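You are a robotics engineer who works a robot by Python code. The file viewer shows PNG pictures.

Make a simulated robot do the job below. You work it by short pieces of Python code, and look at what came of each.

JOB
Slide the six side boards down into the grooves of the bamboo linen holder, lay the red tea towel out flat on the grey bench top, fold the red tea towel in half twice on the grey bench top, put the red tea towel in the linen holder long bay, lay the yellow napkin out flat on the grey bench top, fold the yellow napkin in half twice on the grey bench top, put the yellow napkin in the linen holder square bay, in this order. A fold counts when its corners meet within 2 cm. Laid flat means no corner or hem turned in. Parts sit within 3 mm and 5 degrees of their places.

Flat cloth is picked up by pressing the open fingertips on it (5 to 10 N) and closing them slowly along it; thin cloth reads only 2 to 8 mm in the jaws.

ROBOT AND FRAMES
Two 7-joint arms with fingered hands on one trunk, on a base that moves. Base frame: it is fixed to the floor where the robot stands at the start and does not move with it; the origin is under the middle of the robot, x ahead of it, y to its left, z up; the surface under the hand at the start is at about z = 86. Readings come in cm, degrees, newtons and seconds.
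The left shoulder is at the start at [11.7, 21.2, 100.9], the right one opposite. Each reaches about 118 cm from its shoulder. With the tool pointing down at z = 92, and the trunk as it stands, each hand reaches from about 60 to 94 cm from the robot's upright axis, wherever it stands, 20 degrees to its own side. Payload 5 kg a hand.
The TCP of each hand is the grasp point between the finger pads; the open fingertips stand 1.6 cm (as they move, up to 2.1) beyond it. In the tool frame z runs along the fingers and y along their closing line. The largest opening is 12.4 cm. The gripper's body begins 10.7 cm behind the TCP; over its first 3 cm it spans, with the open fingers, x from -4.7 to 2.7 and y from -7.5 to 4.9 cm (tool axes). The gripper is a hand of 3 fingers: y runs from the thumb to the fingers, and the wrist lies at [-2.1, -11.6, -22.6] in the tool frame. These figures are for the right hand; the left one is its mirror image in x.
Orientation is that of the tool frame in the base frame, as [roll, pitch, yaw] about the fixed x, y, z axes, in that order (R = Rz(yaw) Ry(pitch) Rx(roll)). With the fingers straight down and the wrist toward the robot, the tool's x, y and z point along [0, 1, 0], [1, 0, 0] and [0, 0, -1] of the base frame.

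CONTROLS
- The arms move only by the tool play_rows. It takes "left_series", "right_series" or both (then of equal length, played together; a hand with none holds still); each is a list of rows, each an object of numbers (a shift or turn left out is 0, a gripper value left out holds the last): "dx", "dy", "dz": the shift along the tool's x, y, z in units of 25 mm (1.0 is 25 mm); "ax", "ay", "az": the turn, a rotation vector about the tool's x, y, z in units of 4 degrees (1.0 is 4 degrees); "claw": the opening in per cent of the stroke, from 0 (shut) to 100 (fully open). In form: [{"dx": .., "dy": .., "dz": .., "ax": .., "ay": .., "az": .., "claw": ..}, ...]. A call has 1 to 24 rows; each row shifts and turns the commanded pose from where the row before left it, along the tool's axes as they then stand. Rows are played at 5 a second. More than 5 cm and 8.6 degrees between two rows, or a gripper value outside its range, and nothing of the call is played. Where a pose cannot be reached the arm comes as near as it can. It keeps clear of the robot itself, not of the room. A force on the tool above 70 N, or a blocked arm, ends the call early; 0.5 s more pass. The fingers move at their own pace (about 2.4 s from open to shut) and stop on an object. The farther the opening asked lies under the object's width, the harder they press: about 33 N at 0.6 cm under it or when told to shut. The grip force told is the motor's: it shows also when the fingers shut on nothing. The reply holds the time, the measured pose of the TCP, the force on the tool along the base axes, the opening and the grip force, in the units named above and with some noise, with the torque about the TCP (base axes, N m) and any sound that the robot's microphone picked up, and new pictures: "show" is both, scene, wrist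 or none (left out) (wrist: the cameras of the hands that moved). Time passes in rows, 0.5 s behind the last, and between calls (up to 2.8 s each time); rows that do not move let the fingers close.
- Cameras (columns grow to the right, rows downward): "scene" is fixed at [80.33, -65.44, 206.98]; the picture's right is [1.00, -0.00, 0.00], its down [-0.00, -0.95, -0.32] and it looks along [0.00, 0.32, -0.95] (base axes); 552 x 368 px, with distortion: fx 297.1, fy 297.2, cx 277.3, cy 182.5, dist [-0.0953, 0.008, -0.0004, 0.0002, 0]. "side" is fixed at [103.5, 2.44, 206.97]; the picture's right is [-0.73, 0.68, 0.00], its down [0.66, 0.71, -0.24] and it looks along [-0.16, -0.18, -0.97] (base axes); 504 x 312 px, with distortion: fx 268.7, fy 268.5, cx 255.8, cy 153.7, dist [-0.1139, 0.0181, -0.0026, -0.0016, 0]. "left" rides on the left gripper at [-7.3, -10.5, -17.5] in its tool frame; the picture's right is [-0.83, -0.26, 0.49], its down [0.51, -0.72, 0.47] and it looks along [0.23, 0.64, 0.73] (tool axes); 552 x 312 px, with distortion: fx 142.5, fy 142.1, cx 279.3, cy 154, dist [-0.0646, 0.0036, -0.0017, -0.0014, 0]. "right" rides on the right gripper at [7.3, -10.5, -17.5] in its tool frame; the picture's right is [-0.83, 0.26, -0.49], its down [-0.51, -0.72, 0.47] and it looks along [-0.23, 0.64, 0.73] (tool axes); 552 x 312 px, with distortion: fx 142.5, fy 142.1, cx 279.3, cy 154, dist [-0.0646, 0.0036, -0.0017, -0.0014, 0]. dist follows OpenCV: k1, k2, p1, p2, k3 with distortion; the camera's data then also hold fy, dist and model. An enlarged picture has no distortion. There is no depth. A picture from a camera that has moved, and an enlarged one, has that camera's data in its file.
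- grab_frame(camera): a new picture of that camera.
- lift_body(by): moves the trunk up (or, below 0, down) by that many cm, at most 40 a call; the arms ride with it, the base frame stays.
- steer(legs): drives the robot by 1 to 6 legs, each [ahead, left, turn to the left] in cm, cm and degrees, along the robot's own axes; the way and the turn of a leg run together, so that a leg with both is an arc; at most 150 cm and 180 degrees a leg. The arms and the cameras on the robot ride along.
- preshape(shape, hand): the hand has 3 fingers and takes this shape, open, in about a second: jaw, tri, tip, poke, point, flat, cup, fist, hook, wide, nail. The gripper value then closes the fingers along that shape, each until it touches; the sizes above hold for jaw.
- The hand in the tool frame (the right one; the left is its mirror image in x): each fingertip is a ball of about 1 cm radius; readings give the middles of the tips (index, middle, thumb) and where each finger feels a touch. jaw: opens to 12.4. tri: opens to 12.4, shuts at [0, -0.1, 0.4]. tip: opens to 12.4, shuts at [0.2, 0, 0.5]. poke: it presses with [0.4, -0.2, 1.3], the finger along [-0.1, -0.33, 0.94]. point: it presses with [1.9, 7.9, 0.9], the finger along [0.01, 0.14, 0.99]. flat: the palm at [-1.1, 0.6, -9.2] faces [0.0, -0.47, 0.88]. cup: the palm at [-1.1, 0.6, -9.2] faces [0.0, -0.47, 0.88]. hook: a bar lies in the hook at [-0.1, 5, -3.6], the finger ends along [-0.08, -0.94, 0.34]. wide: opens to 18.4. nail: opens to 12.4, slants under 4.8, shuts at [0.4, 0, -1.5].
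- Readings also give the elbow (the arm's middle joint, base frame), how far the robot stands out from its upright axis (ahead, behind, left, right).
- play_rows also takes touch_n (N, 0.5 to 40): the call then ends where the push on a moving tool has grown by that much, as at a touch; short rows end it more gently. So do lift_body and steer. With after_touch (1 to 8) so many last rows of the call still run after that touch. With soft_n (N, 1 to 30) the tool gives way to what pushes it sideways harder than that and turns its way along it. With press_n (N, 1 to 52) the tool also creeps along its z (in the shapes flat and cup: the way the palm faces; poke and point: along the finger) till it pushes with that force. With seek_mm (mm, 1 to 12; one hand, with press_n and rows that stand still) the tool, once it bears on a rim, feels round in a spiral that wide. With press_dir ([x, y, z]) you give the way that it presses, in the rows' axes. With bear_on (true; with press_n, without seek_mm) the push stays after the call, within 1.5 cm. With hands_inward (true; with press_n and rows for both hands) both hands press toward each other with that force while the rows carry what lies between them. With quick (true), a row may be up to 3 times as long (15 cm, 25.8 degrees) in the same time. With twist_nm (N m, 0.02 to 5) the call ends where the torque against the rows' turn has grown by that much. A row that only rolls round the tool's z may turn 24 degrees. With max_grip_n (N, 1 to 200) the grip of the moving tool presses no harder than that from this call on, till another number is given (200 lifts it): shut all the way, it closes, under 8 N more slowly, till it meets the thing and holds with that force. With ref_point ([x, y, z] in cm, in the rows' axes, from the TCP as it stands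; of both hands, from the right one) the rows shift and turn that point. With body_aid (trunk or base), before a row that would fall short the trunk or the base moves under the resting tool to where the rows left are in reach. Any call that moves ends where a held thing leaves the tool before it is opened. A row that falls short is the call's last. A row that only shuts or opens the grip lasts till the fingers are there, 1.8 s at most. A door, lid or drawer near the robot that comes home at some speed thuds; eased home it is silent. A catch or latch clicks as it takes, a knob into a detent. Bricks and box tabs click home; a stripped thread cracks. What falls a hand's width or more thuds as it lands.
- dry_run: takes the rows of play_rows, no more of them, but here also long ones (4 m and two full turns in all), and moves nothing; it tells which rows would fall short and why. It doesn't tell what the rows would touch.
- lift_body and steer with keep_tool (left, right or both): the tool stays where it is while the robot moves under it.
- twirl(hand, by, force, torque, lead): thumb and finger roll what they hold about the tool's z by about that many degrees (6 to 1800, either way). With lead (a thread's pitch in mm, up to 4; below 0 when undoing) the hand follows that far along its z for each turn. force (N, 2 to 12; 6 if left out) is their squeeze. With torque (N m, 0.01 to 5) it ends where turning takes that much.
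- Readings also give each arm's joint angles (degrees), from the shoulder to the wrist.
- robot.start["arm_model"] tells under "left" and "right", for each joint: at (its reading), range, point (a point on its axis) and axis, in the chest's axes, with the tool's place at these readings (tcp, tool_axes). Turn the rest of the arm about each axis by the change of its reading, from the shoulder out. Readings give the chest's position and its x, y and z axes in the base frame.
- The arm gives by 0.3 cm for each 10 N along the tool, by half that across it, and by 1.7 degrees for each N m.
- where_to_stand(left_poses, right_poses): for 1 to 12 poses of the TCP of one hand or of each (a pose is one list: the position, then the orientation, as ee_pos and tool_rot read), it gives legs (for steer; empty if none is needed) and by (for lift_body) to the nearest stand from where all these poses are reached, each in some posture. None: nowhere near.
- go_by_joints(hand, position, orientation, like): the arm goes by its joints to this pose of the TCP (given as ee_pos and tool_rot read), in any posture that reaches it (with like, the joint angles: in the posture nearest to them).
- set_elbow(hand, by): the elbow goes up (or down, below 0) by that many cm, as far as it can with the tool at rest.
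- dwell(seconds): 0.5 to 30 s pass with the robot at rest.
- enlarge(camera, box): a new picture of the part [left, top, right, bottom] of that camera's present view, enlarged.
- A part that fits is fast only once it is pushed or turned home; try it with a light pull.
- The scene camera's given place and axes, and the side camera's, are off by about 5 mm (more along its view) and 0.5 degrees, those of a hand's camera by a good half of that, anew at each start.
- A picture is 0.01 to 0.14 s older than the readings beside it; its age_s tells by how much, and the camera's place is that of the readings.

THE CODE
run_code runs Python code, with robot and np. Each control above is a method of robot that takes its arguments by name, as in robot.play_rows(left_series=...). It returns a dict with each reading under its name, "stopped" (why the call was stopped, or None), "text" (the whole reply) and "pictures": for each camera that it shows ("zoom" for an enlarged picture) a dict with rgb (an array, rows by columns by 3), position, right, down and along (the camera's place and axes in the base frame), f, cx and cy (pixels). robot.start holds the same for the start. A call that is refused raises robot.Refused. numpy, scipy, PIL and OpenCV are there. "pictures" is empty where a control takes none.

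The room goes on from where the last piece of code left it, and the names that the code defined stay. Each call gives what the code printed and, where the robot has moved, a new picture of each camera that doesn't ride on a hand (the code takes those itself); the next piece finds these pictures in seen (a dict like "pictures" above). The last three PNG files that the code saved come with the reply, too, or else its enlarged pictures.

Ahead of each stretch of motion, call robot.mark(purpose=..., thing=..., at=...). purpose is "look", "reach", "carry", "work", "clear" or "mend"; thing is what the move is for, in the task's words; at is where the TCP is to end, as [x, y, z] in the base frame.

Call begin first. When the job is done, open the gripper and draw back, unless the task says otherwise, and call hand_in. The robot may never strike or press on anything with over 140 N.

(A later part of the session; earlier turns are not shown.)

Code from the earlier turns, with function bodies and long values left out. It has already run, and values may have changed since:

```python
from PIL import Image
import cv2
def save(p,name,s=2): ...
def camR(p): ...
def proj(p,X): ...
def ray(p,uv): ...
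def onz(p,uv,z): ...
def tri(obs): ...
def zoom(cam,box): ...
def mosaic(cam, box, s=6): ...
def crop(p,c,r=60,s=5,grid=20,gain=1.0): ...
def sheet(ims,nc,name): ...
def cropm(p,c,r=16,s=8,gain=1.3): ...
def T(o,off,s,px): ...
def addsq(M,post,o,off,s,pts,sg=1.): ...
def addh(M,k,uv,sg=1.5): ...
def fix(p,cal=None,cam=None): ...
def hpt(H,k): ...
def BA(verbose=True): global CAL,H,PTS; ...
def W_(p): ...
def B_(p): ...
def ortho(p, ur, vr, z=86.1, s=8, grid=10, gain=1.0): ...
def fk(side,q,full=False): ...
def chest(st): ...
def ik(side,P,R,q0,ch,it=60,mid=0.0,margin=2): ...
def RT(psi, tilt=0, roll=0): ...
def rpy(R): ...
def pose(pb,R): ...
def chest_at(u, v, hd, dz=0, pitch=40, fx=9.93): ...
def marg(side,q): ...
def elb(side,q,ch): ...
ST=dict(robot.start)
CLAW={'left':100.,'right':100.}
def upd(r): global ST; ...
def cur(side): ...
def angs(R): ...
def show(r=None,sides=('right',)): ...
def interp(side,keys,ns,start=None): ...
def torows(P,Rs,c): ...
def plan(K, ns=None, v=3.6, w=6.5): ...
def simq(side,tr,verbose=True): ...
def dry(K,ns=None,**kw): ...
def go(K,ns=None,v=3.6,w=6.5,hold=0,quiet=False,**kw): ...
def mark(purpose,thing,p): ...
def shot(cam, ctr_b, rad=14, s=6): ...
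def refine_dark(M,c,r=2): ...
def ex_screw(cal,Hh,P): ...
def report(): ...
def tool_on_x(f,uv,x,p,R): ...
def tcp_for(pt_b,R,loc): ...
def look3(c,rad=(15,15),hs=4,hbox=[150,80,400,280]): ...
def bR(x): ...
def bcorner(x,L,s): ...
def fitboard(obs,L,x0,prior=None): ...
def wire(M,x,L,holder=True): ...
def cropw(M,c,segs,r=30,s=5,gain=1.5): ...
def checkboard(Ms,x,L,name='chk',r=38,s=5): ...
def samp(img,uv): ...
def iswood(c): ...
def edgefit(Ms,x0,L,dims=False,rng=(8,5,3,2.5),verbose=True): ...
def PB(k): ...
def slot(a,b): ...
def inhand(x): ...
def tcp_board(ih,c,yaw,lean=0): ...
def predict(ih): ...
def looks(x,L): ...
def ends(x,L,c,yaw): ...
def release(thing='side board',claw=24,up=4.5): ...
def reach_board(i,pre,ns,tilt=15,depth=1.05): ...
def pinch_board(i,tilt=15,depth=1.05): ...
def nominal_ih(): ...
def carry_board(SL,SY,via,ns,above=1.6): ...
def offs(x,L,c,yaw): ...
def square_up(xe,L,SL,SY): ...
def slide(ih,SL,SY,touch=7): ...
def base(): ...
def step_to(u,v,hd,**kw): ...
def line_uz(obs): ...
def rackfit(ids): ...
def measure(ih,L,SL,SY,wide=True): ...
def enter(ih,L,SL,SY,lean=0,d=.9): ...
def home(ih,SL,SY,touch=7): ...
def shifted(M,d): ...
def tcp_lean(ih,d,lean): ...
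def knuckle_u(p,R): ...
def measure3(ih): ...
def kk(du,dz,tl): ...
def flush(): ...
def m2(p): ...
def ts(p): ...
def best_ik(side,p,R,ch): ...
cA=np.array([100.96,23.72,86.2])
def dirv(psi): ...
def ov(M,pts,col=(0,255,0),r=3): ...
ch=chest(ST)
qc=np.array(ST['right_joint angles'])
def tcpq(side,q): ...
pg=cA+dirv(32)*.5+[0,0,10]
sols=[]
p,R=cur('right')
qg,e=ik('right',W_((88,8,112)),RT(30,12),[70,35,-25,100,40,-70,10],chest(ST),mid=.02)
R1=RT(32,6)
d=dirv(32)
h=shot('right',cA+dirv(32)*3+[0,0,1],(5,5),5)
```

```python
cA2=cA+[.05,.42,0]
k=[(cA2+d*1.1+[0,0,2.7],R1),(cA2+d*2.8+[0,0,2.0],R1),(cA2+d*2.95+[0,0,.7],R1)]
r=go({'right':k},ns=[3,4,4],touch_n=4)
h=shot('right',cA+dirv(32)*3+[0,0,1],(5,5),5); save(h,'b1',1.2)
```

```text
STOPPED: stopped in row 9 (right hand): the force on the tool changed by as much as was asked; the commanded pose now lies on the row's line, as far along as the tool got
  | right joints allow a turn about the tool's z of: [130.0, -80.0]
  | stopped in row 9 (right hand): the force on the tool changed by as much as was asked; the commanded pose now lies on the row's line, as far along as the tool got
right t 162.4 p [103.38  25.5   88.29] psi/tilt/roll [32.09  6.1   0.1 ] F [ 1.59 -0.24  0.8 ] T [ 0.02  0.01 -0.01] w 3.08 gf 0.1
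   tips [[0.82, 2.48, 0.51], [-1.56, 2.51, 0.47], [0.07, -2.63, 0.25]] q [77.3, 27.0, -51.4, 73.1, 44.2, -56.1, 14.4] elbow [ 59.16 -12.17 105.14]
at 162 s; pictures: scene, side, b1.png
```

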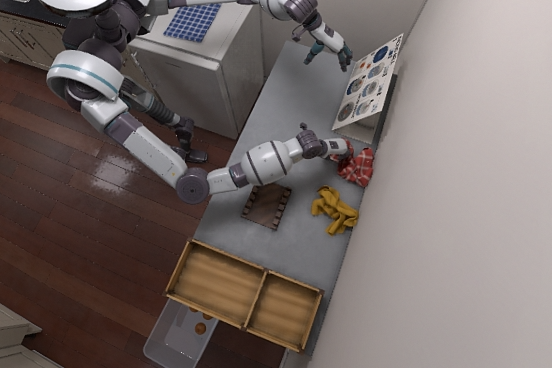

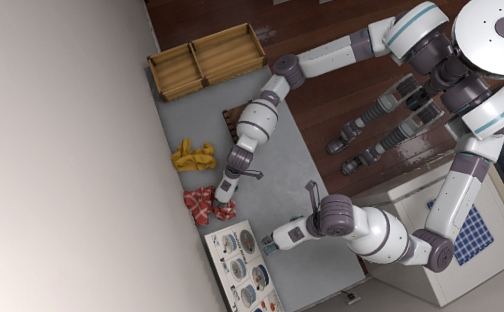

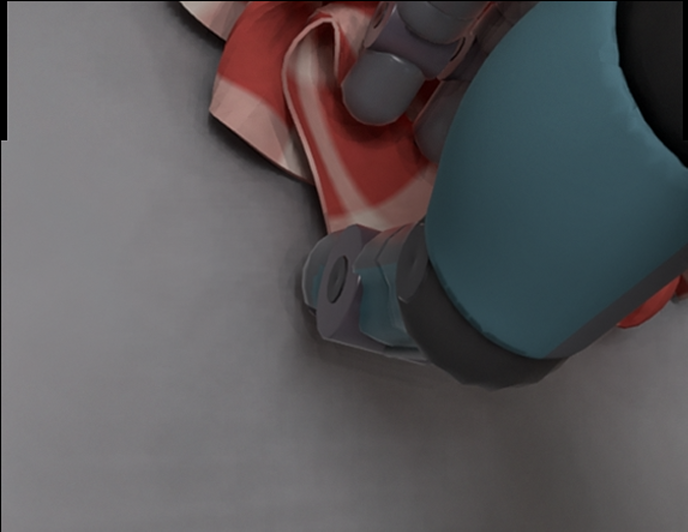

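```python
def pinch(sides,press=7,n=8,pre=4,grip=25):
    rows={s+'_series':[{'dx':0.}]*pre+[{'claw':float(c)} for c in np.linspace(CLAW[s],0,n+1)[1:]]+[{'dx':0.}]*2 for s in sides}
    r=upd(robot.play_rows(**rows,press_n=press,max_grip_n=grip))
    for s in sides: CLAW[s]=0.
    show(r,sides); return r
r=pinch(('right',))
h=shot('right',cA+dirv(32)*3+[0,0,1],(5,5),5); save(h,'b1',1.2)
```

```text
| right joints allow a turn about the tool's z of: [130.0, -80.0]
right t 166.7 p [103.38  25.78  87.46] psi/tilt/roll [31.78  6.2   0.2 ] F [-0.4  -0.91  8.8 ] T [-0.05 -0.01  0.05] w 0.49 gf 24.9
   tips [[1.03, 0.95, 0.39], [-1.5, 1.01, 0.36], [0.11, -0.41, 0.01]] q [76.8, 26.5, -51.3, 72.3, 43.5, -55.4, 14.6] elbow [ 58.86 -11.77 104.47]
at 167 s; pictures: scene, side, b1.png
```

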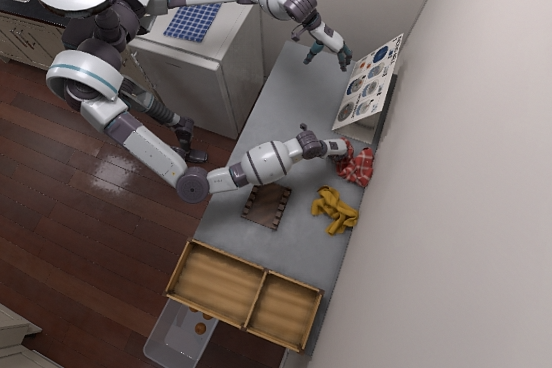

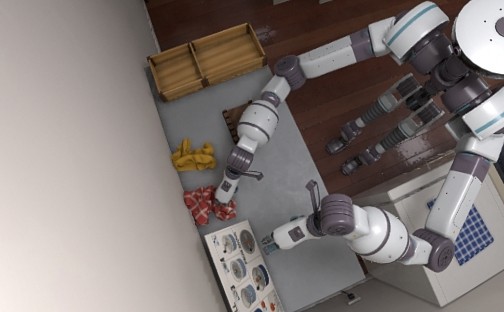

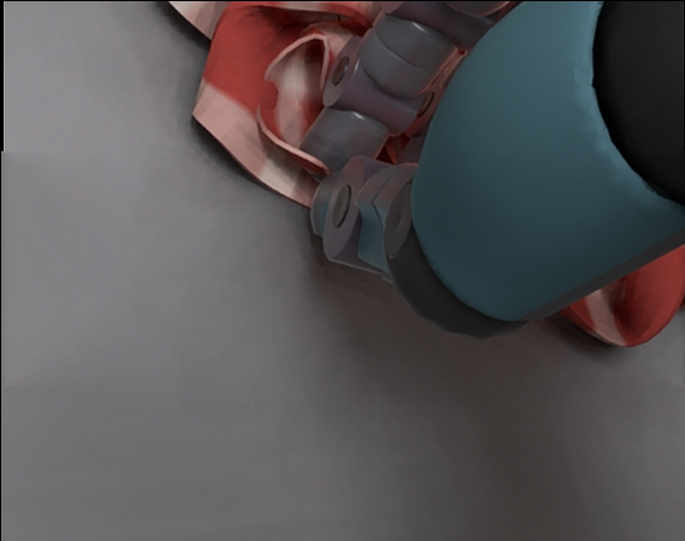

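```python
p,R=cur('right'); mark('work','red tea towel',(82,26,135))
r=go({'right':[(p+[-.5,-.2,3],R),((98,24.5,101),RT(32,14))]},ns=[3,6])
h=mosaic('right',[190,90,370,230],4); save(h,'b1',1)
```

```text
| right joints allow a turn about the tool's z of: [90.0, -180.0]
right t 169.0 p [ 97.97  24.47 100.61] psi/tilt/roll [32.02 13.5  -0.1 ] F [-0.32 -0.02  0.6 ] T [-0.05  0.04  0.03] w 0.2 gf 24.5
   tips [[0.79, 0.93, 0.41], [-1.5, 0.46, 0.13], [-0.12, -0.18, 0.18]] q [76.4, 34.4, -46.9, 93.4, 41.1, -62.6, 23.3] elbow [ 57.3  -18.4  106.47]
at 169 s; pictures: scene, side, b1.png
```

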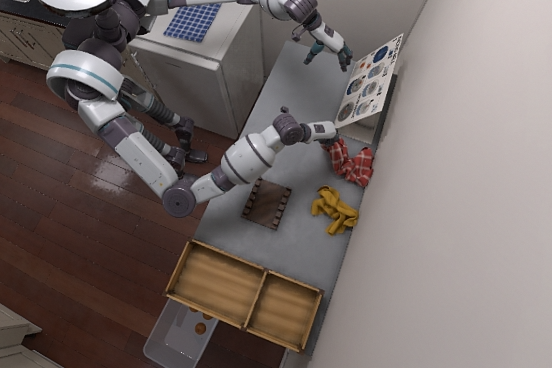

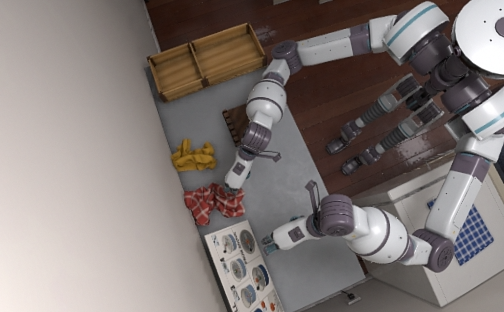

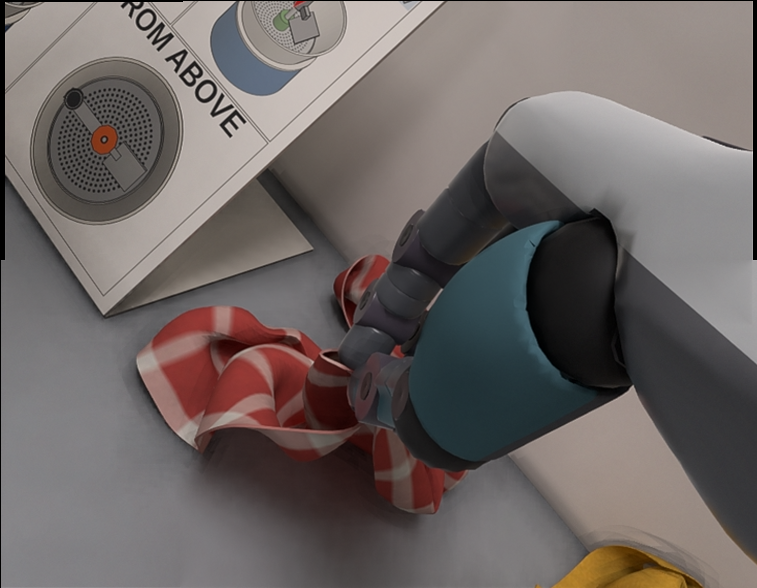

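```python
K={'right':[((92,24,122),RT(32,30)),((81,25,143),RT(30,50))]}
dry(K)
r=go(K,ns=[8,10],hold=3)
def views(c,rad=22,s=4):
    return {cam:shot(cam,c,(rad,rad),s) for cam in('scene','side')}
Vw=views((83,25,105)); Vw['left']=mosaic('left',[290,90,552,312],3); Vw['right']=mosaic('right',[100,100,360,312],3)
def tile(ims,name,h=600):
    ims=[cv2.resize(i,(int(i.shape[1]*h/i.shape[0]),h),interpolation=cv2.INTER_AREA if i.shape[0]>h else cv2.INTER_CUBIC) for i in ims]
    Image.fromarray(np.hstack(ims)).save(name+'.png')
tile([Vw['scene']['rgb'],Vw['side']['rgb']],'b1'); tile([Vw['left']['rgb'],Vw['right']['rgb']],'b2')
```

```text
ns [7 7]
right sim: max err 0.00 min margin 17 elbow zmin 107 end q [ 95.  42. -39. 127.  32. -73.  48.] elbow [ 60.39 -23.12 120.13]
every row is in reach
right fingertips at the last pose, as now bent (base frame): [[85.4, -4.9, 143.4], [85.1, -7.3, 143.1], [84.5, -6.0, 142.7]]
  | right joints allow a turn about the tool's z of: [50.0, -230.0]
right t 173.7 p [ 80.84  25.08 142.99] psi/tilt/roll [30.46 50.2  -0.47] F [ 0.37 -0.39 -0.4 ] T [-0.01  0.03 -0.03] w 0.17 gf 24.4
   tips [[0.8, 0.95, 0.46], [-1.5, 0.46, 0.13], [-0.12, -0.18, 0.18]] q [90.4, 37.2, -32.6, 127.1, 31.2, -76.3, 42.0] elbow [ 61.3  -20.27 116.85]
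at 176 s; pictures: scene, side, b1.png, b2.png
```

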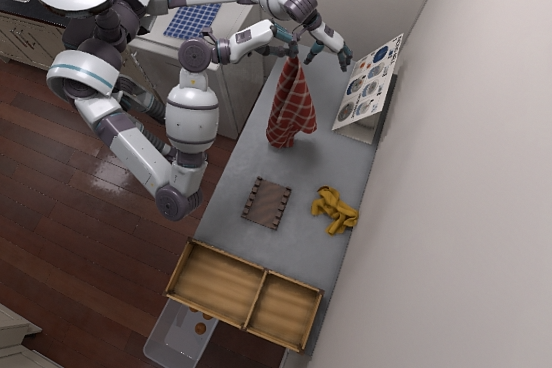

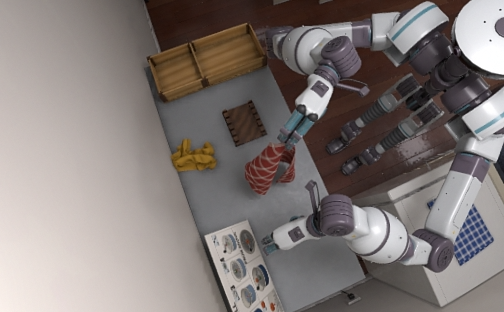

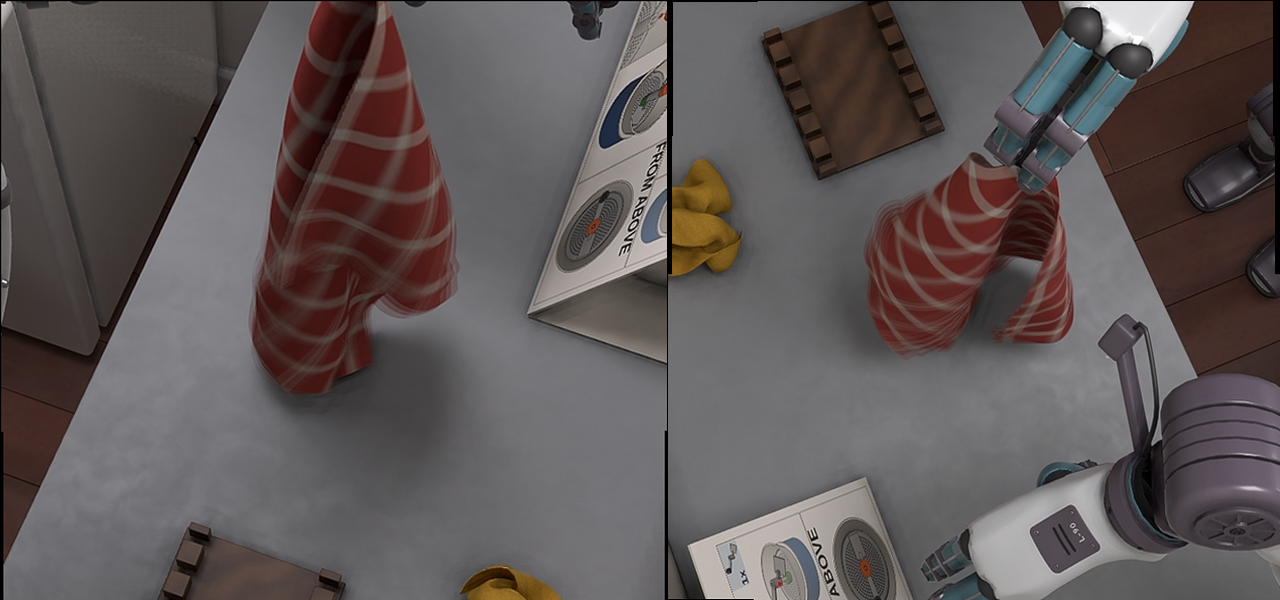

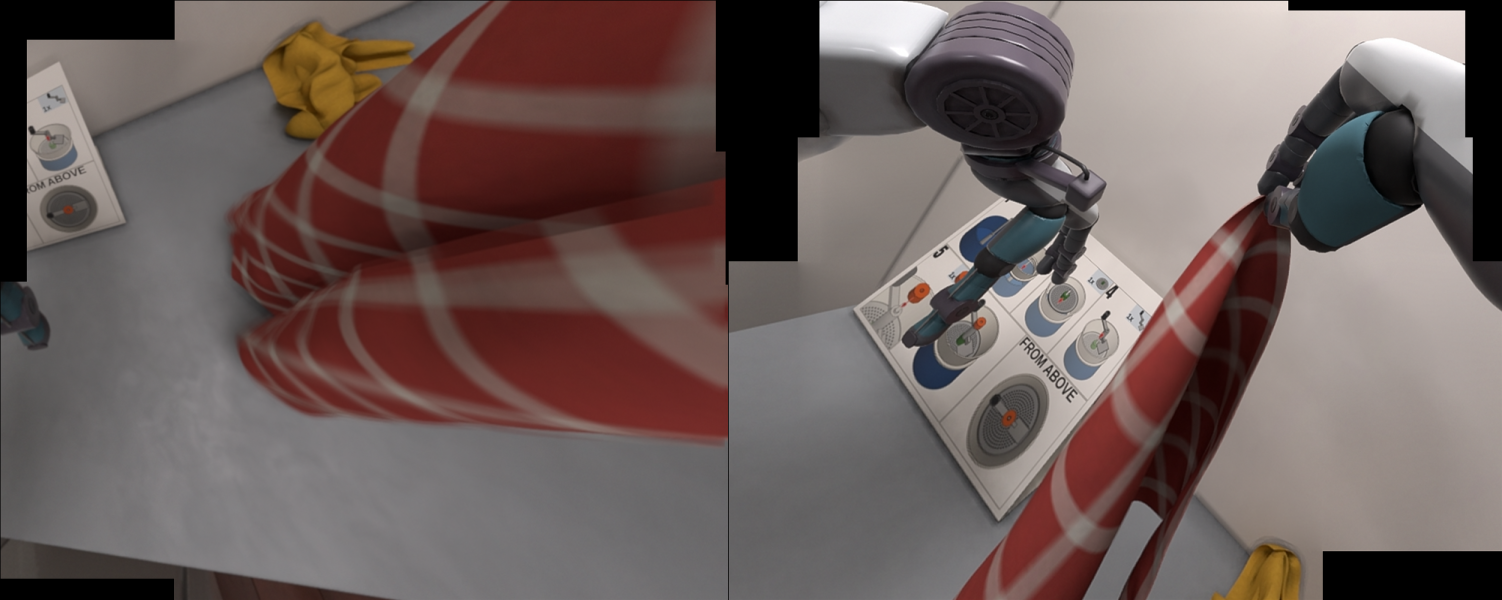

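```python
r=upd(robot.dwell(seconds=2))
def one(cam,c,half):
    g=robot.grab_frame(camera=cam)['pictures'][cam]; uv=proj(g,W_(c))[0]; Hh,Ww=g['rgb'].shape[:2]; hw=half*Ww/Hh
    x0=np.clip(uv[0]-hw,0,Ww-2*hw); y0=np.clip(uv[1]-half,0,Hh-2*half)
    z=zoom(cam,[round(x0),round(y0),round(x0+2*hw),round(y0+2*half)]); z['cam']=cam; return z
Vs=one('scene',(82,25,112),55); Vd=one('side',(82,25,105),36); Vl=one('left',(82,25,95),60); Vr=one('right',(82,25,105),70)
def quad(Ms,name,s=1.4,gain=1.3):
    ims=[(255*(cv2.resize(M['rgb'] if isinstance(M,dict) else M,None,fx=s,fy=s,interpolation=cv2.INTER_CUBIC)/255.)**(1/gain)).astype(np.uint8) for M in Ms]
    w,h=int(552*s+1),int(372*s+1); out=np.zeros((h*((len(ims)+1)//2),w*2,3),np.uint8)
    for i,im in enumerate(ims): out[(i//2)*h:(i//2)*h+im.shape[0],(i%2)*w:(i%2)*w+im.shape[1]]=im[:h,:w]
    Image.fromarray(out).save(name+'.png'); print('tile',w,h,'scale',s)
quad([Vs,Vd,Vl,Vr],'b1')
```

```text
tile 773 521 scale 1.4
at 181 s; pictures: scene, side, b1.png
```

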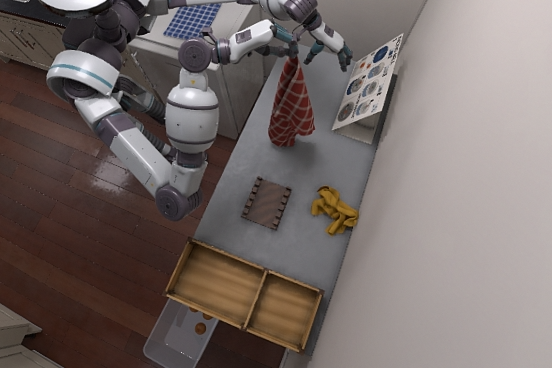

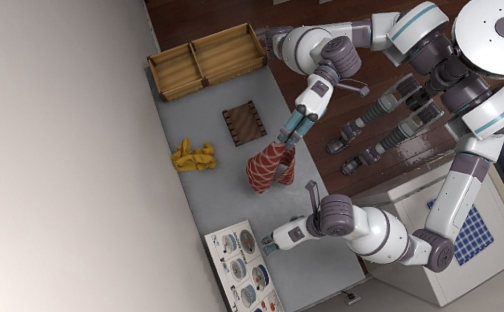

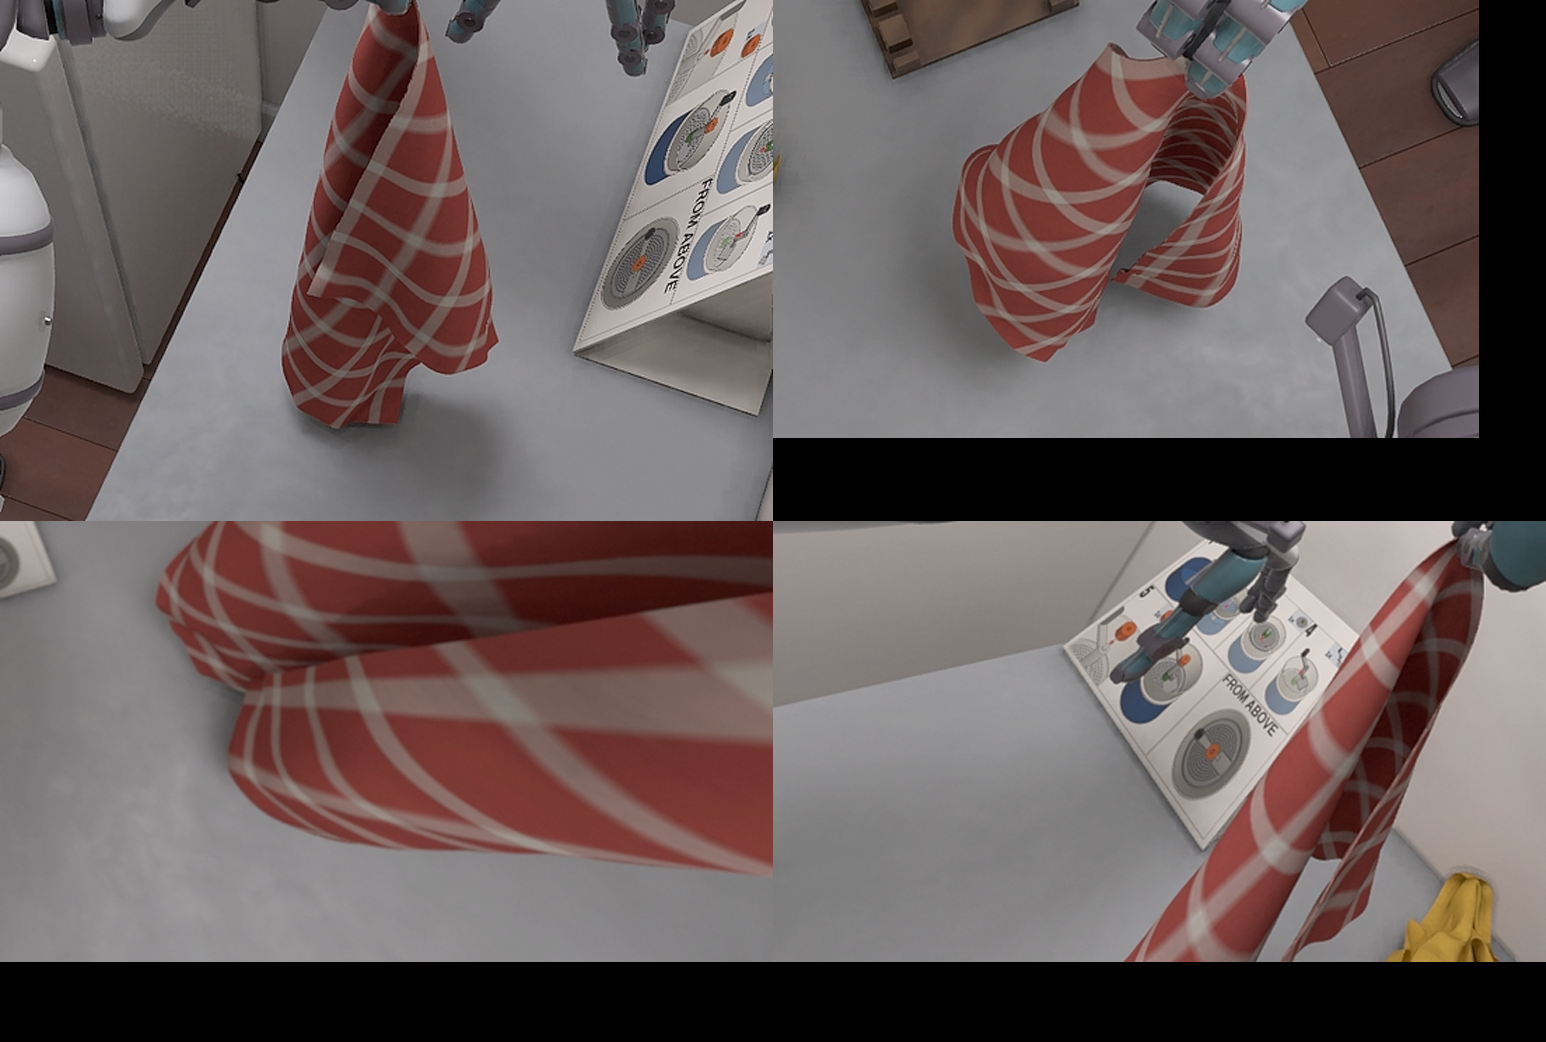

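```python
Vs2=one('scene',(80,27,95),31); Vd2=one('side',(80,27,97),26); Vr2=one('right',(78,25,98),55); Vl2=one('left',(80,27,88),28)
quad([Vs2,Vd2,Vl2,Vr2],'b1',gain=1.6)
```

```text
tile 773 521 scale 1.4
at 181 s; pictures: b1.png
```

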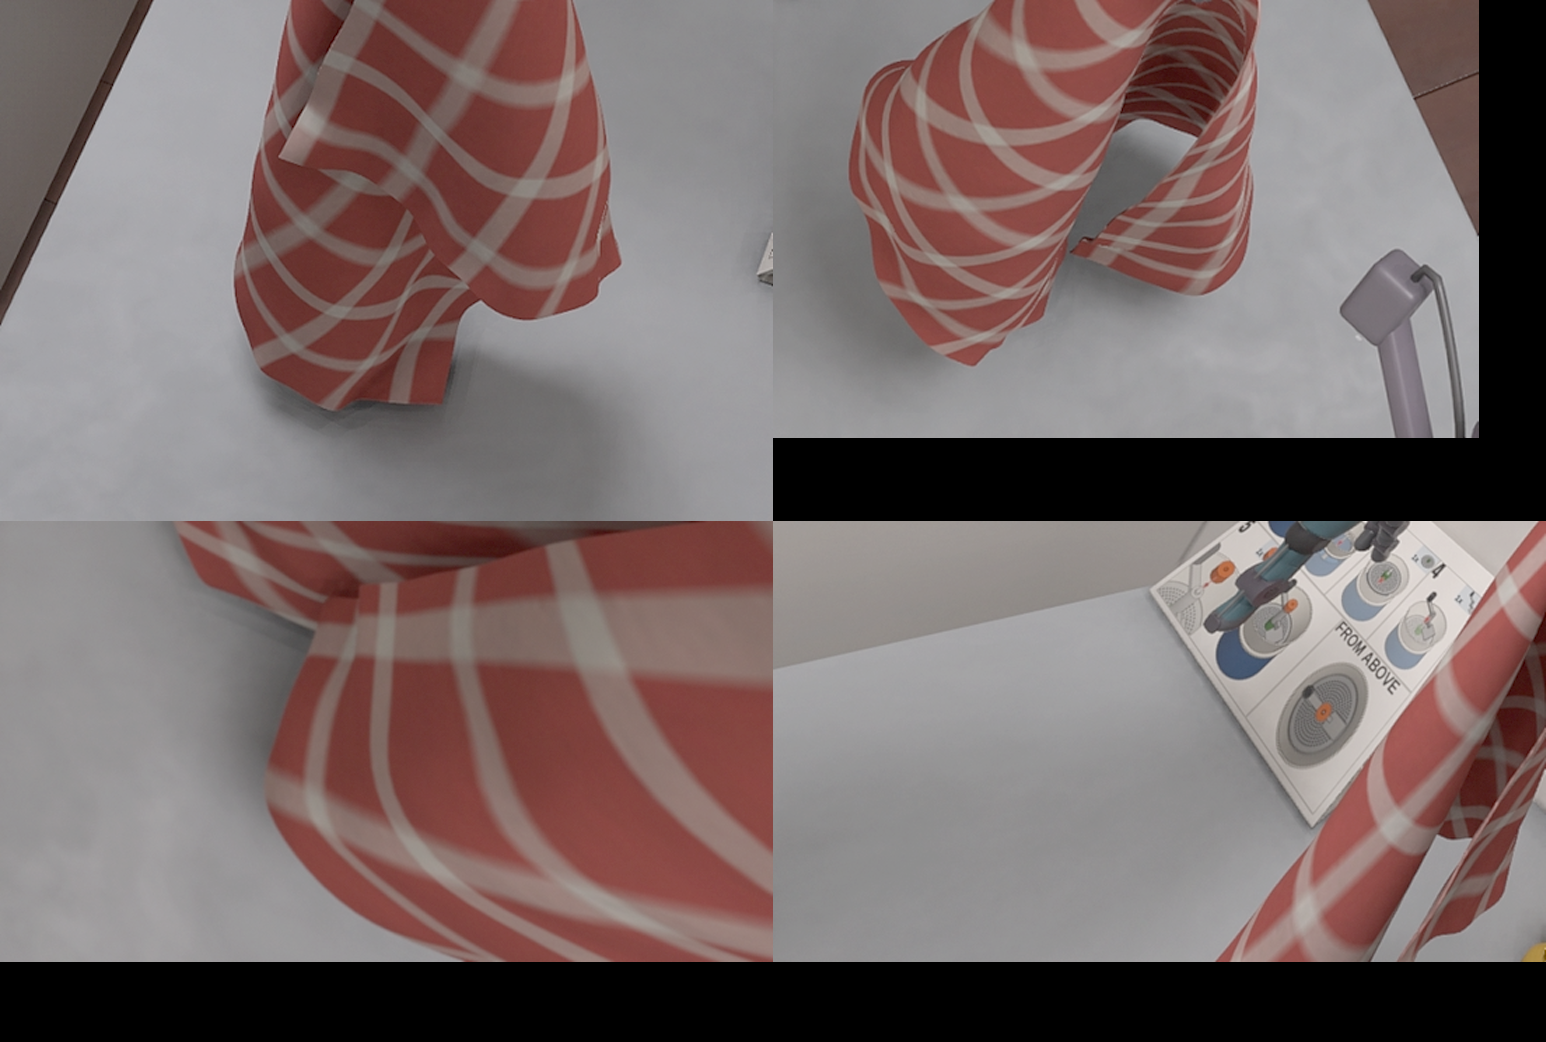

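```python
def q2(i,px,s=1.4,w=773,h=521): return np.array([(px[0]-(i%2)*w)/s,(px[1]-(i//2)*h)/s])
def tq(*obs):
    X,e=tri([(fix(M),q2(i,px)) for M,i,px in obs]); return B_(X),np.round(e,2)
def zq(M,i,px,z): return B_(onz(fix(M),q2(i,px),z))
print('D',tq((Vd2,1,(1070,251)),(Vl2,2,(323,597))))
print('D stripe@hem',tq((Vd2,1,(1095,261)),(Vl2,2,(310,643))))
print('2nd stripe@hem',tq((Vd2,1,(1202,293)),(Vl2,2,(267,790))))
print('C',tq((Vs2,0,(443,404)),(Vl2,2,(316,628))),zq(Vs2,0,(443,404),86.3))
print('other',zq(Vs2,0,(337,409),86.3))
for z in (108,110,112,114): print('B?',zq(Vs2,0,(280,158),z))
for z in (92,94,96): print('D?',zq(Vd2,1,(1070,251),z),zq(Vl2,2,(323,597),z))
print(B_(Vl2['position']))
```

```text
D (array([83.  , 26.99, 96.18]), array([0.1, 0.1]))
D stripe@hem (array([81.84, 27.75, 94.77]), array([0.07, 0.07]))
2nd stripe@hem (array([78.03, 31.53, 98.11]), array([0.09, 0.09]))
C (array([83.97, 25.15, 84.24]), array([1.03, 1.03])) [85.21 24.45 86.3 ]
other [79.93 22.09 86.3 ]
B? [ 76.34  23.36 108.  ]
B? [ 76.8   22.24 110.  ]
B? [ 77.26  21.13 112.  ]
B? [ 77.71  20.01 114.  ]
D? [82.45 26.43 92.  ] [83.42 26.01 92.  ]
D? [82.68 26.66 94.  ] [83.24 26.53 94.  ]
D? [82.92 26.89 96.  ] [83.07 27.04 96.  ]
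[ 79.69  37.26 135.24]
at 181 s; pictures: none, as the robot has not moved
```

```python
K={'right':[((82,30,143),RT(30,50)),((85,47,142.5),RT(30,50)),((85,53,141.5),RT(30,50))],
   'left':[((82,60,116),RT(15,5),70),((73,71,111),RT(20,5),45),((71,73,109),RT(20,5),30)]}
dry(K,ns=[7,9,7])
K2={'right':[((82,45,132),RT(30,46)),((73,18,106),RT(30,30))]}
```

```text
ns [7 9 7]
right sim: max err 0.00 min margin 17 elbow zmin 117 end q [106.  14. -59. 103.  13. -73.  57.] elbow [ 66.72   0.4  125.12]
left sim: max err 0.00 min margin 21 elbow zmin 121 end q [ 95.  74. -67. 115.  56. -70.  52.] elbow [ 17.33  88.12 125.12]
every row is in reach
left fingertips at the last pose, as now bent (base frame): [[99.8, 41.4, 109.3], [99.9, 43.9, 109.2], [85.5, 42.6, 108.3]]
right fingertips at the last pose, as now bent (base frame): [[99.3, 19.6, 141.9], [99.1, 17.2, 141.7], [98.5, 18.6, 141.2]]
at 181 s; pictures: scene, side
```

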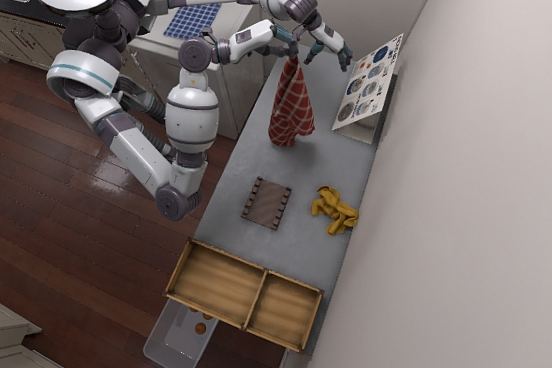

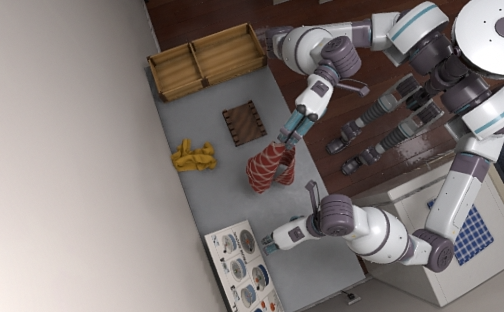

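```python
mark('work','red tea towel',(74,20,107))
r=go(K,ns=[7,9,7],quiet=True); print(r['stopped'])
K2={'right':[((83,47,132),RT(30,46)),((74,20,107),RT(30,30))]}
r=go(K2,ns=[7,15],hold=1); show(None,('left',))
def top(ur=(58,104),vr=(4,74),s=12,z=86.4,cams=('scene','side'),name='b1',grid=10,gain=1.3,stack='v'):
    c=((ur[0]+ur[1])/2,(vr[0]+vr[1])/2,z); rad=((ur[1]-ur[0])/2,(vr[1]-vr[0])/2)
    sc=4 if max(rad)>18 else 6
    Ms=[shot(cam,c,rad,sc) for cam in cams]
    ims=[ortho(fix(M),ur,vr,z,s,grid,gain) for M in Ms]
    Image.fromarray((np.vstack if stack=='v' else np.hstack)(ims)).save(name+'.png'); return Ms
Ms=top(s=11,stack='h')
Lc=one('left',(85,50,87),45); save(Lc,'b2',1.5)
```

```text
None
  | right joints allow a turn about the tool's z of: [60.0, -280.0]
right t 190.9 p [ 73.89  19.82 106.84] psi/tilt/roll [30.24 30.    0.12] F [0.69 0.7  0.3 ] T [ 0.   -0.03  0.01] w 0.13 gf 24.8
   tips [[0.81, 0.96, 0.38], [-1.5, 0.46, 0.13], [-0.03, -0.07, 0.08]] q [60.2, 54.6, -44.0, 138.5, 19.7, -64.8, 52.9] elbow [ 46.4  -33.67 107.06]
left t 190.9 p [ 71.13  73.09 109.09] psi/tilt/roll [19.71  5.   -0.1 ] F [ 0.39 -0.17 -0.6 ] T [ 0.02 -0.02  0.  ] w 3.69 gf 0.0
   tips [[-0.86, 2.78, 0.53], [1.42, 2.84, 0.53], [0.03, -2.92, 0.37]] q [74.8, 69.4, -42.8, 114.7, 52.6, -76.1, 47.1] elbow [ 18.13  87.41 119.24]
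at 192 s; pictures: scene, side, b1.png, b2.png
```

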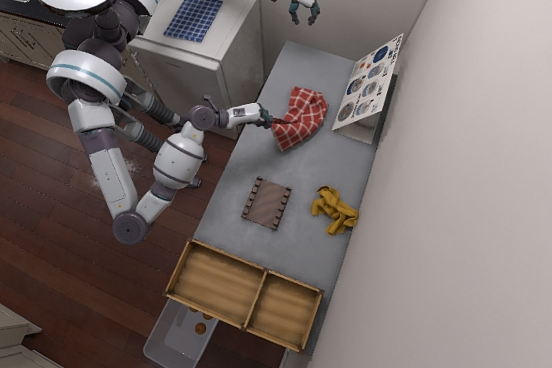

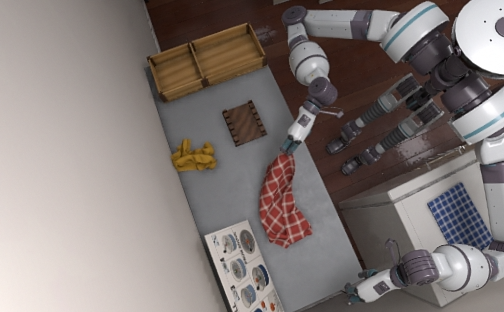

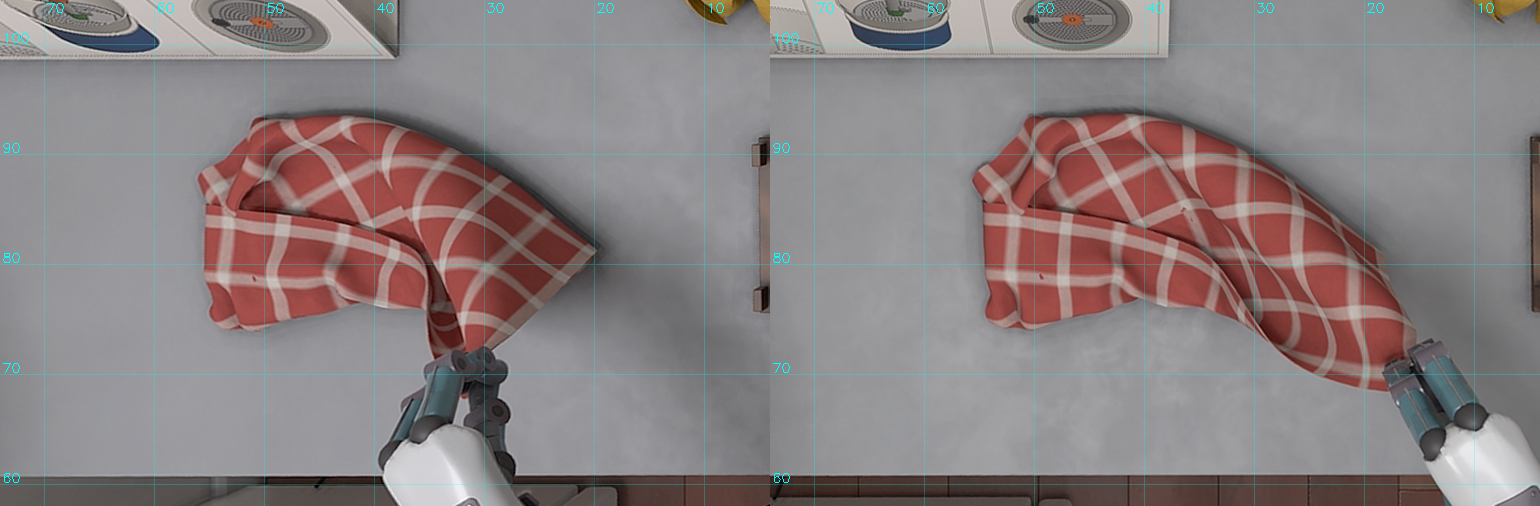

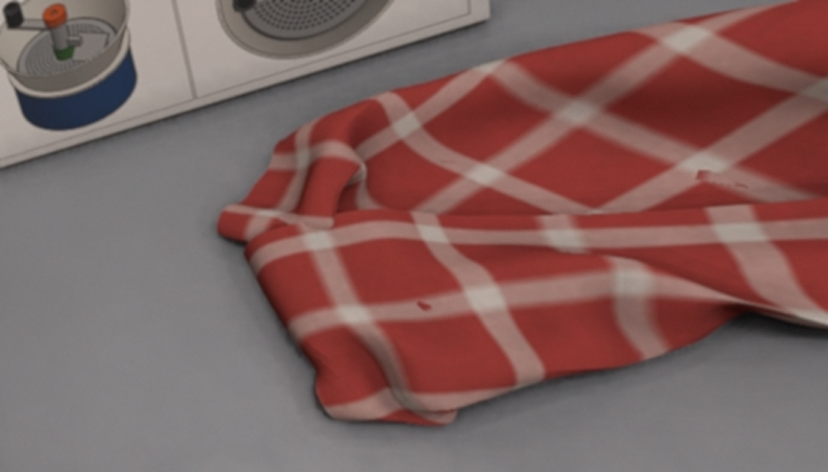

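```python
a=one('scene',(84,52,87),20); b=one('side',(84,52,87),18); c=one('left',(84,54,87),24); d_=one('right',(84,52,87),26)
quad([a,b,c,d_],'b1',1.3,1.5)
```

```text
tile 718 484 scale 1.3
at 192 s; pictures: b1.png
```

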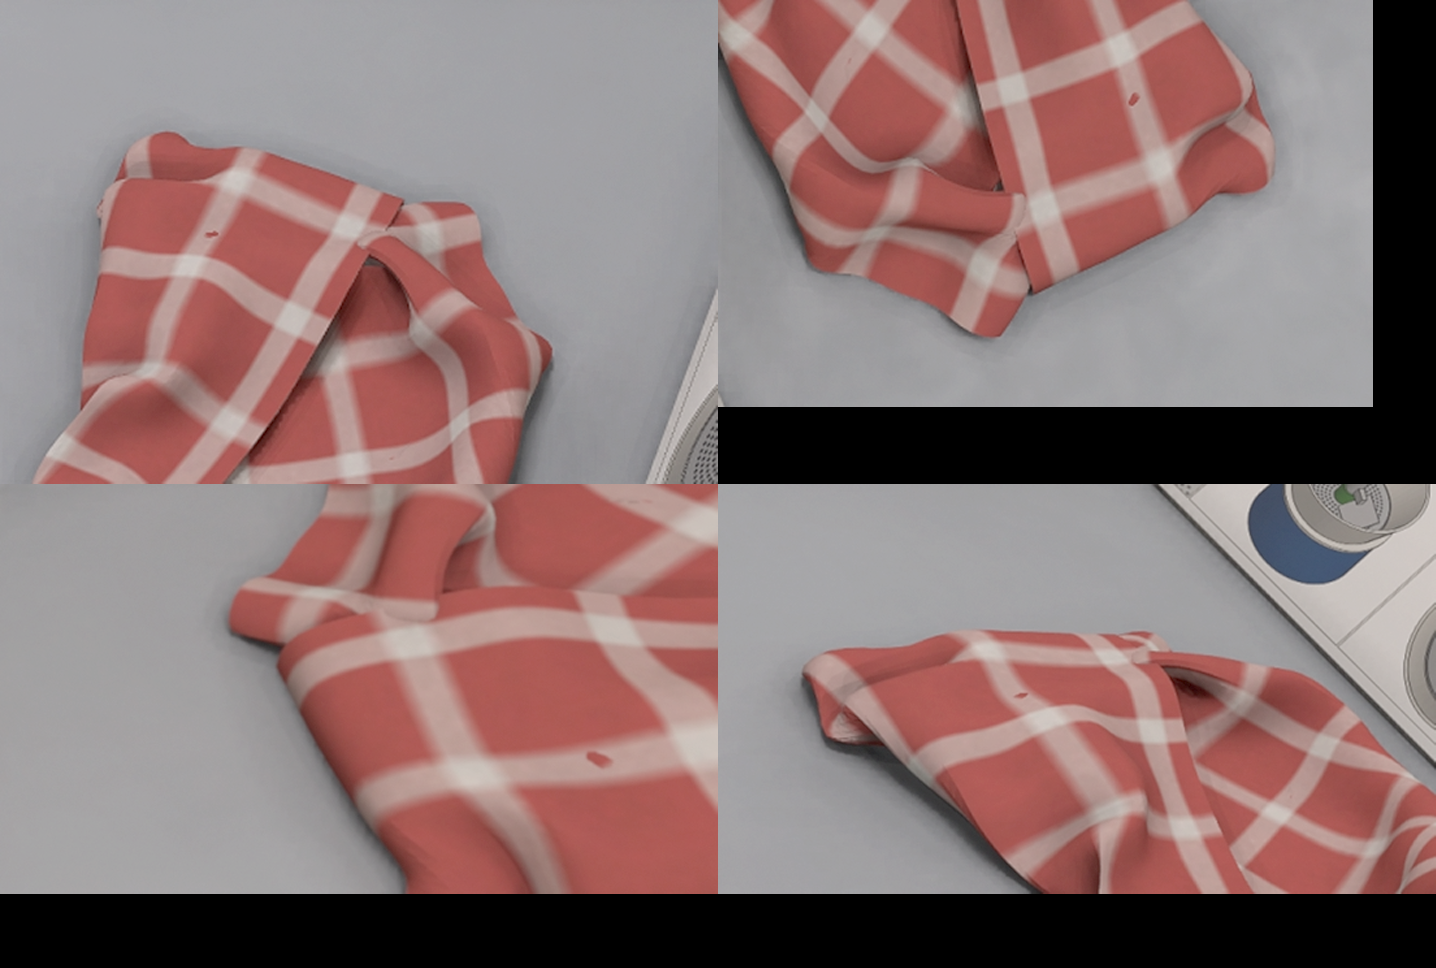

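```python
r=go({'right':[((69.5,9.5,106),RT(32,28))]},ns=[8],hold=1)
Ms=top((66,98),(28,64),s=20,stack='h',grid=5,z=87)
c=one('left',(82,48,87),30); save(c,'b2',1.2)
```

```text
| right hand out of reach, approached as far as the arm can: row 8 (row 8: joint 4 at its end (1 is at the shoulder); short by 0.8 cm and 0.0 degrees)
  | right joints allow a turn about the tool's z of: [0.0, -240.0]
right t 193.9 p [ 70.09  10.15 106.06] psi/tilt/roll [31.7 28.   0. ] F [-0.42  0.26 -0.9 ] T [0.01 0.   0.04] w 0.13 gf 24.4
   tips [[0.81, 0.96, 0.38], [-1.5, 0.46, 0.13], [-0.03, -0.07, 0.08]] q [50.7, 75.5, -38.2, 143.8, 24.0, -49.7, 58.7] elbow [ 36.66 -43.59 117.54]
at 194 s; pictures: scene, side, b1.png, b2.png
```

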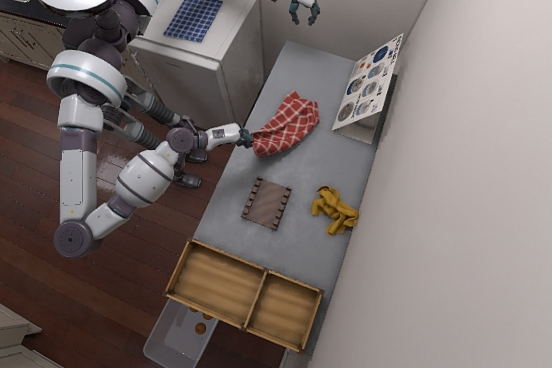

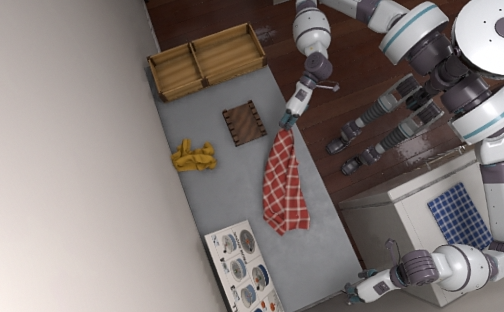

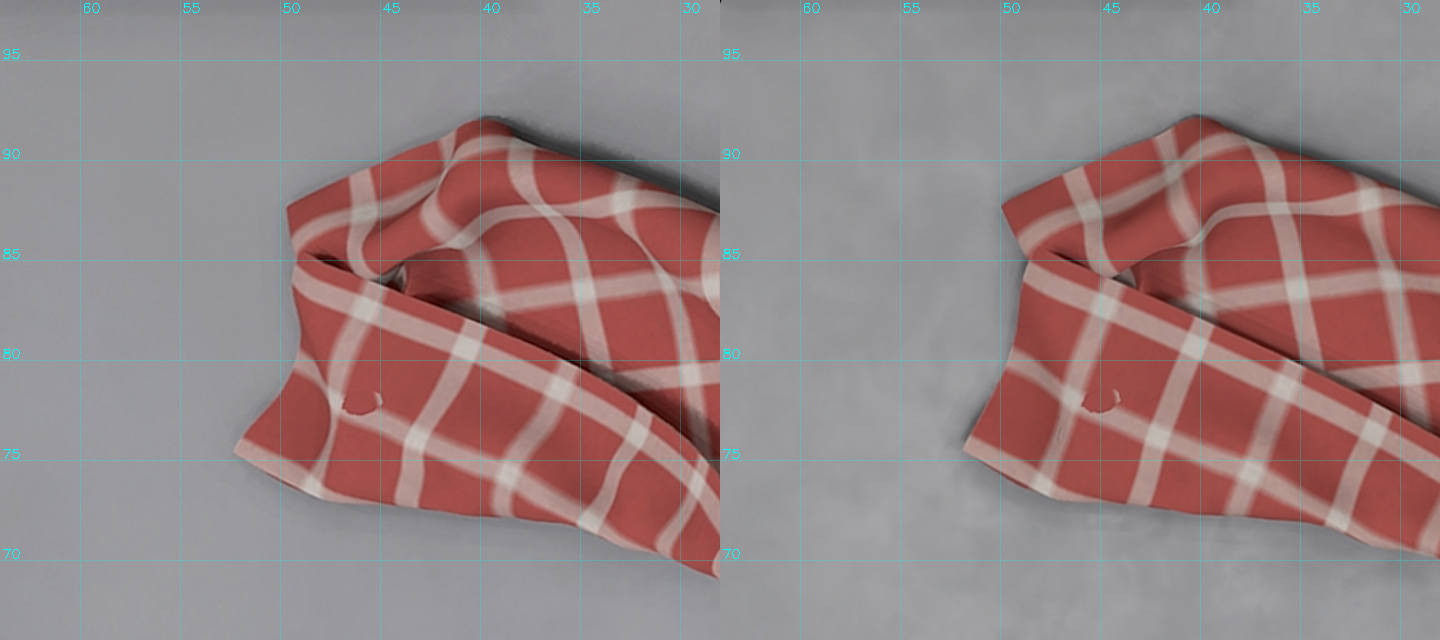

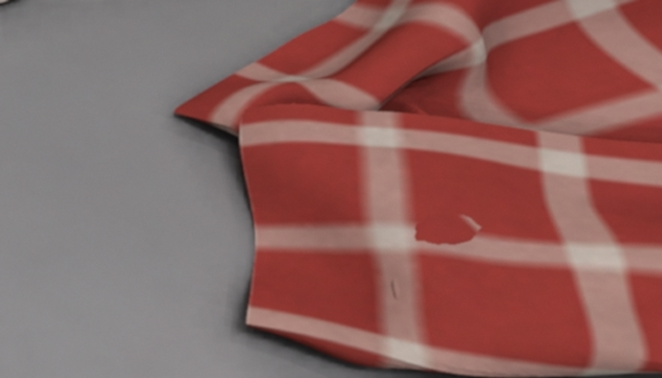

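```python
def otri(Ms,ur,vr,s,z,pa,pb,W):
    A=W_((ur[1]-pa[1]/s,vr[1]-pa[0]/s,z)); Bq=W_((ur[1]-pb[1]/s,vr[1]-(pb[0]-W)/s,z))
    f0,f1=fix(Ms[0]),fix(Ms[1]); X,e=tri([(f0,proj(f0,A)[0]),(f1,proj(f1,Bq)[0])]); return B_(X),round(e[0],2)
for nm,pa,pb in [('D',(303,252),(1032,250)),('C',(287,208),(1002,207)),('x1',(368,303),(1105,302)),('x2',(467,348),(1198,346)),('x3',(335,400),(1074,398)),('x4',(417,441),(1153,441)),('hem2',(297,362),(1012,360)),('ridge',(378,275),(1110,272)),('low x',(490,305),(1195,300)),('Cx',(362,210),(1088,210))]:
    print(nm,*otri(Ms,(66,98),(28,64),20,87,pa,pb,720))
c=one('left',(84,48,87),16); d_=one('right',(84,47,87),20); quad([c,d_],'b1',1.3,1.5)
```

```text
D [85.52 48.34 87.75] 0.04
C [87.59 49.94 86.58] 0.03
x1 [83.04 44.69 88.41] 0.01
x2 [80.77 40.09 87.92] 0.04
x3 [78.3  46.21 88.58] 0.03
x4 [76.18 42.32 88.33] 0.01
hem2 [79.88 49.43 86.58] 0.06
ridge [84.43 44.45 88.  ] 0.06
low x [82.72 40.25 85.73] 0.14
Cx [87.54 45.57 87.5 ] 0.0
tile 718 484 scale 1.3
at 194 s; pictures: b1.png
```

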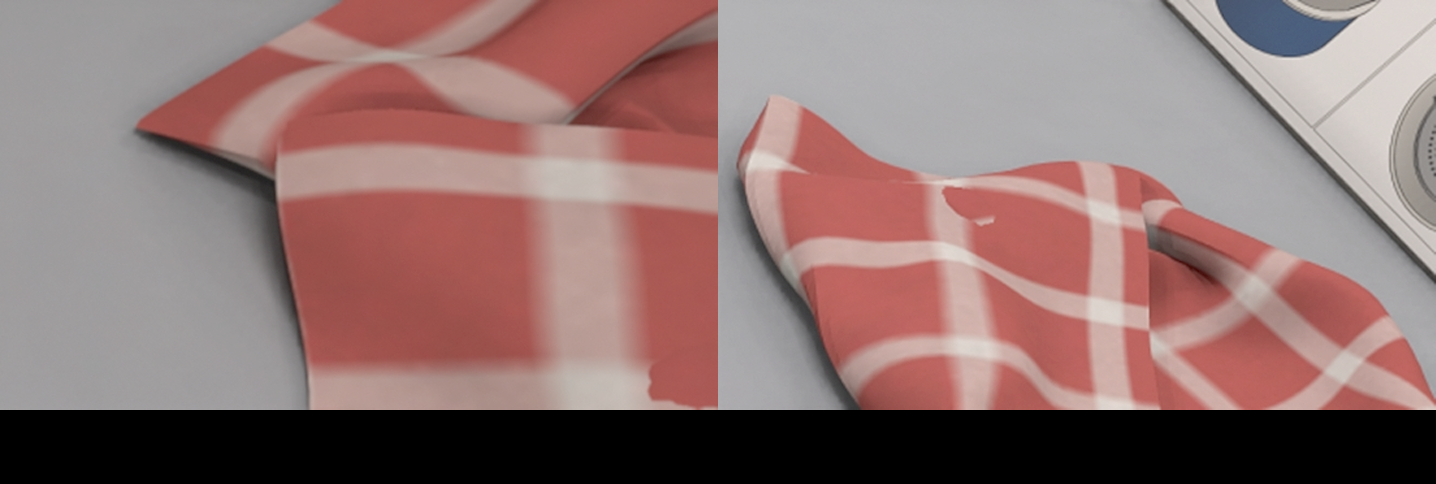

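```python
pD=np.array([81.3,48.3,86.2]); RL=RT(-11,4)
K={'left':[((77,58,99),RT(0,4),26),(pD+[0,0,5],RL,24)]}; dry(K,ns=[6,6])
mark('reach','red tea towel',pD+[0,0,1.3])
r=go(K,ns=[6,6],hold=1)
h=one('left',(82,48,87),30)
save(ov(h,[(85.52,48.34,87.75),(87.59,49.94,86.58),(83.04,44.69,88.41),(79.88,49.43,86.58),(78.3,46.21,88.58)],r=4),'b1',1.5)
```

```text
ns [6 6]
left sim: max err 0.00 min margin 29 elbow zmin 109 end q [ 75.  46. -61. 105.  45. -61.  33.] elbow [ 32.78  78.36 108.96]
every row is in reach
left fingertips at the last pose, as now bent (base frame): [[95.3, 13.5, 90.9], [96.5, 15.5, 90.9], [90.8, 17.3, 90.6]]
  | left joints allow a turn about the tool's z of: [190.0, -80.0]
left t 196.9 p [81.25 48.41 91.2 ] psi/tilt/roll [-10.43   4.     0.4 ] F [ 0.05 -0.41 -0.2 ] T [-0.01 -0.03 -0.02] w 3.03 gf 0.1
   tips [[-0.78, 2.42, 0.53], [1.55, 2.55, 0.47], [-0.07, -2.56, 0.42]] q [72.4, 44.9, -56.2, 105.4, 43.8, -63.7, 31.2] elbow [ 32.53  77.44 107.18]
at 197 s; pictures: scene, side, b1.png
```

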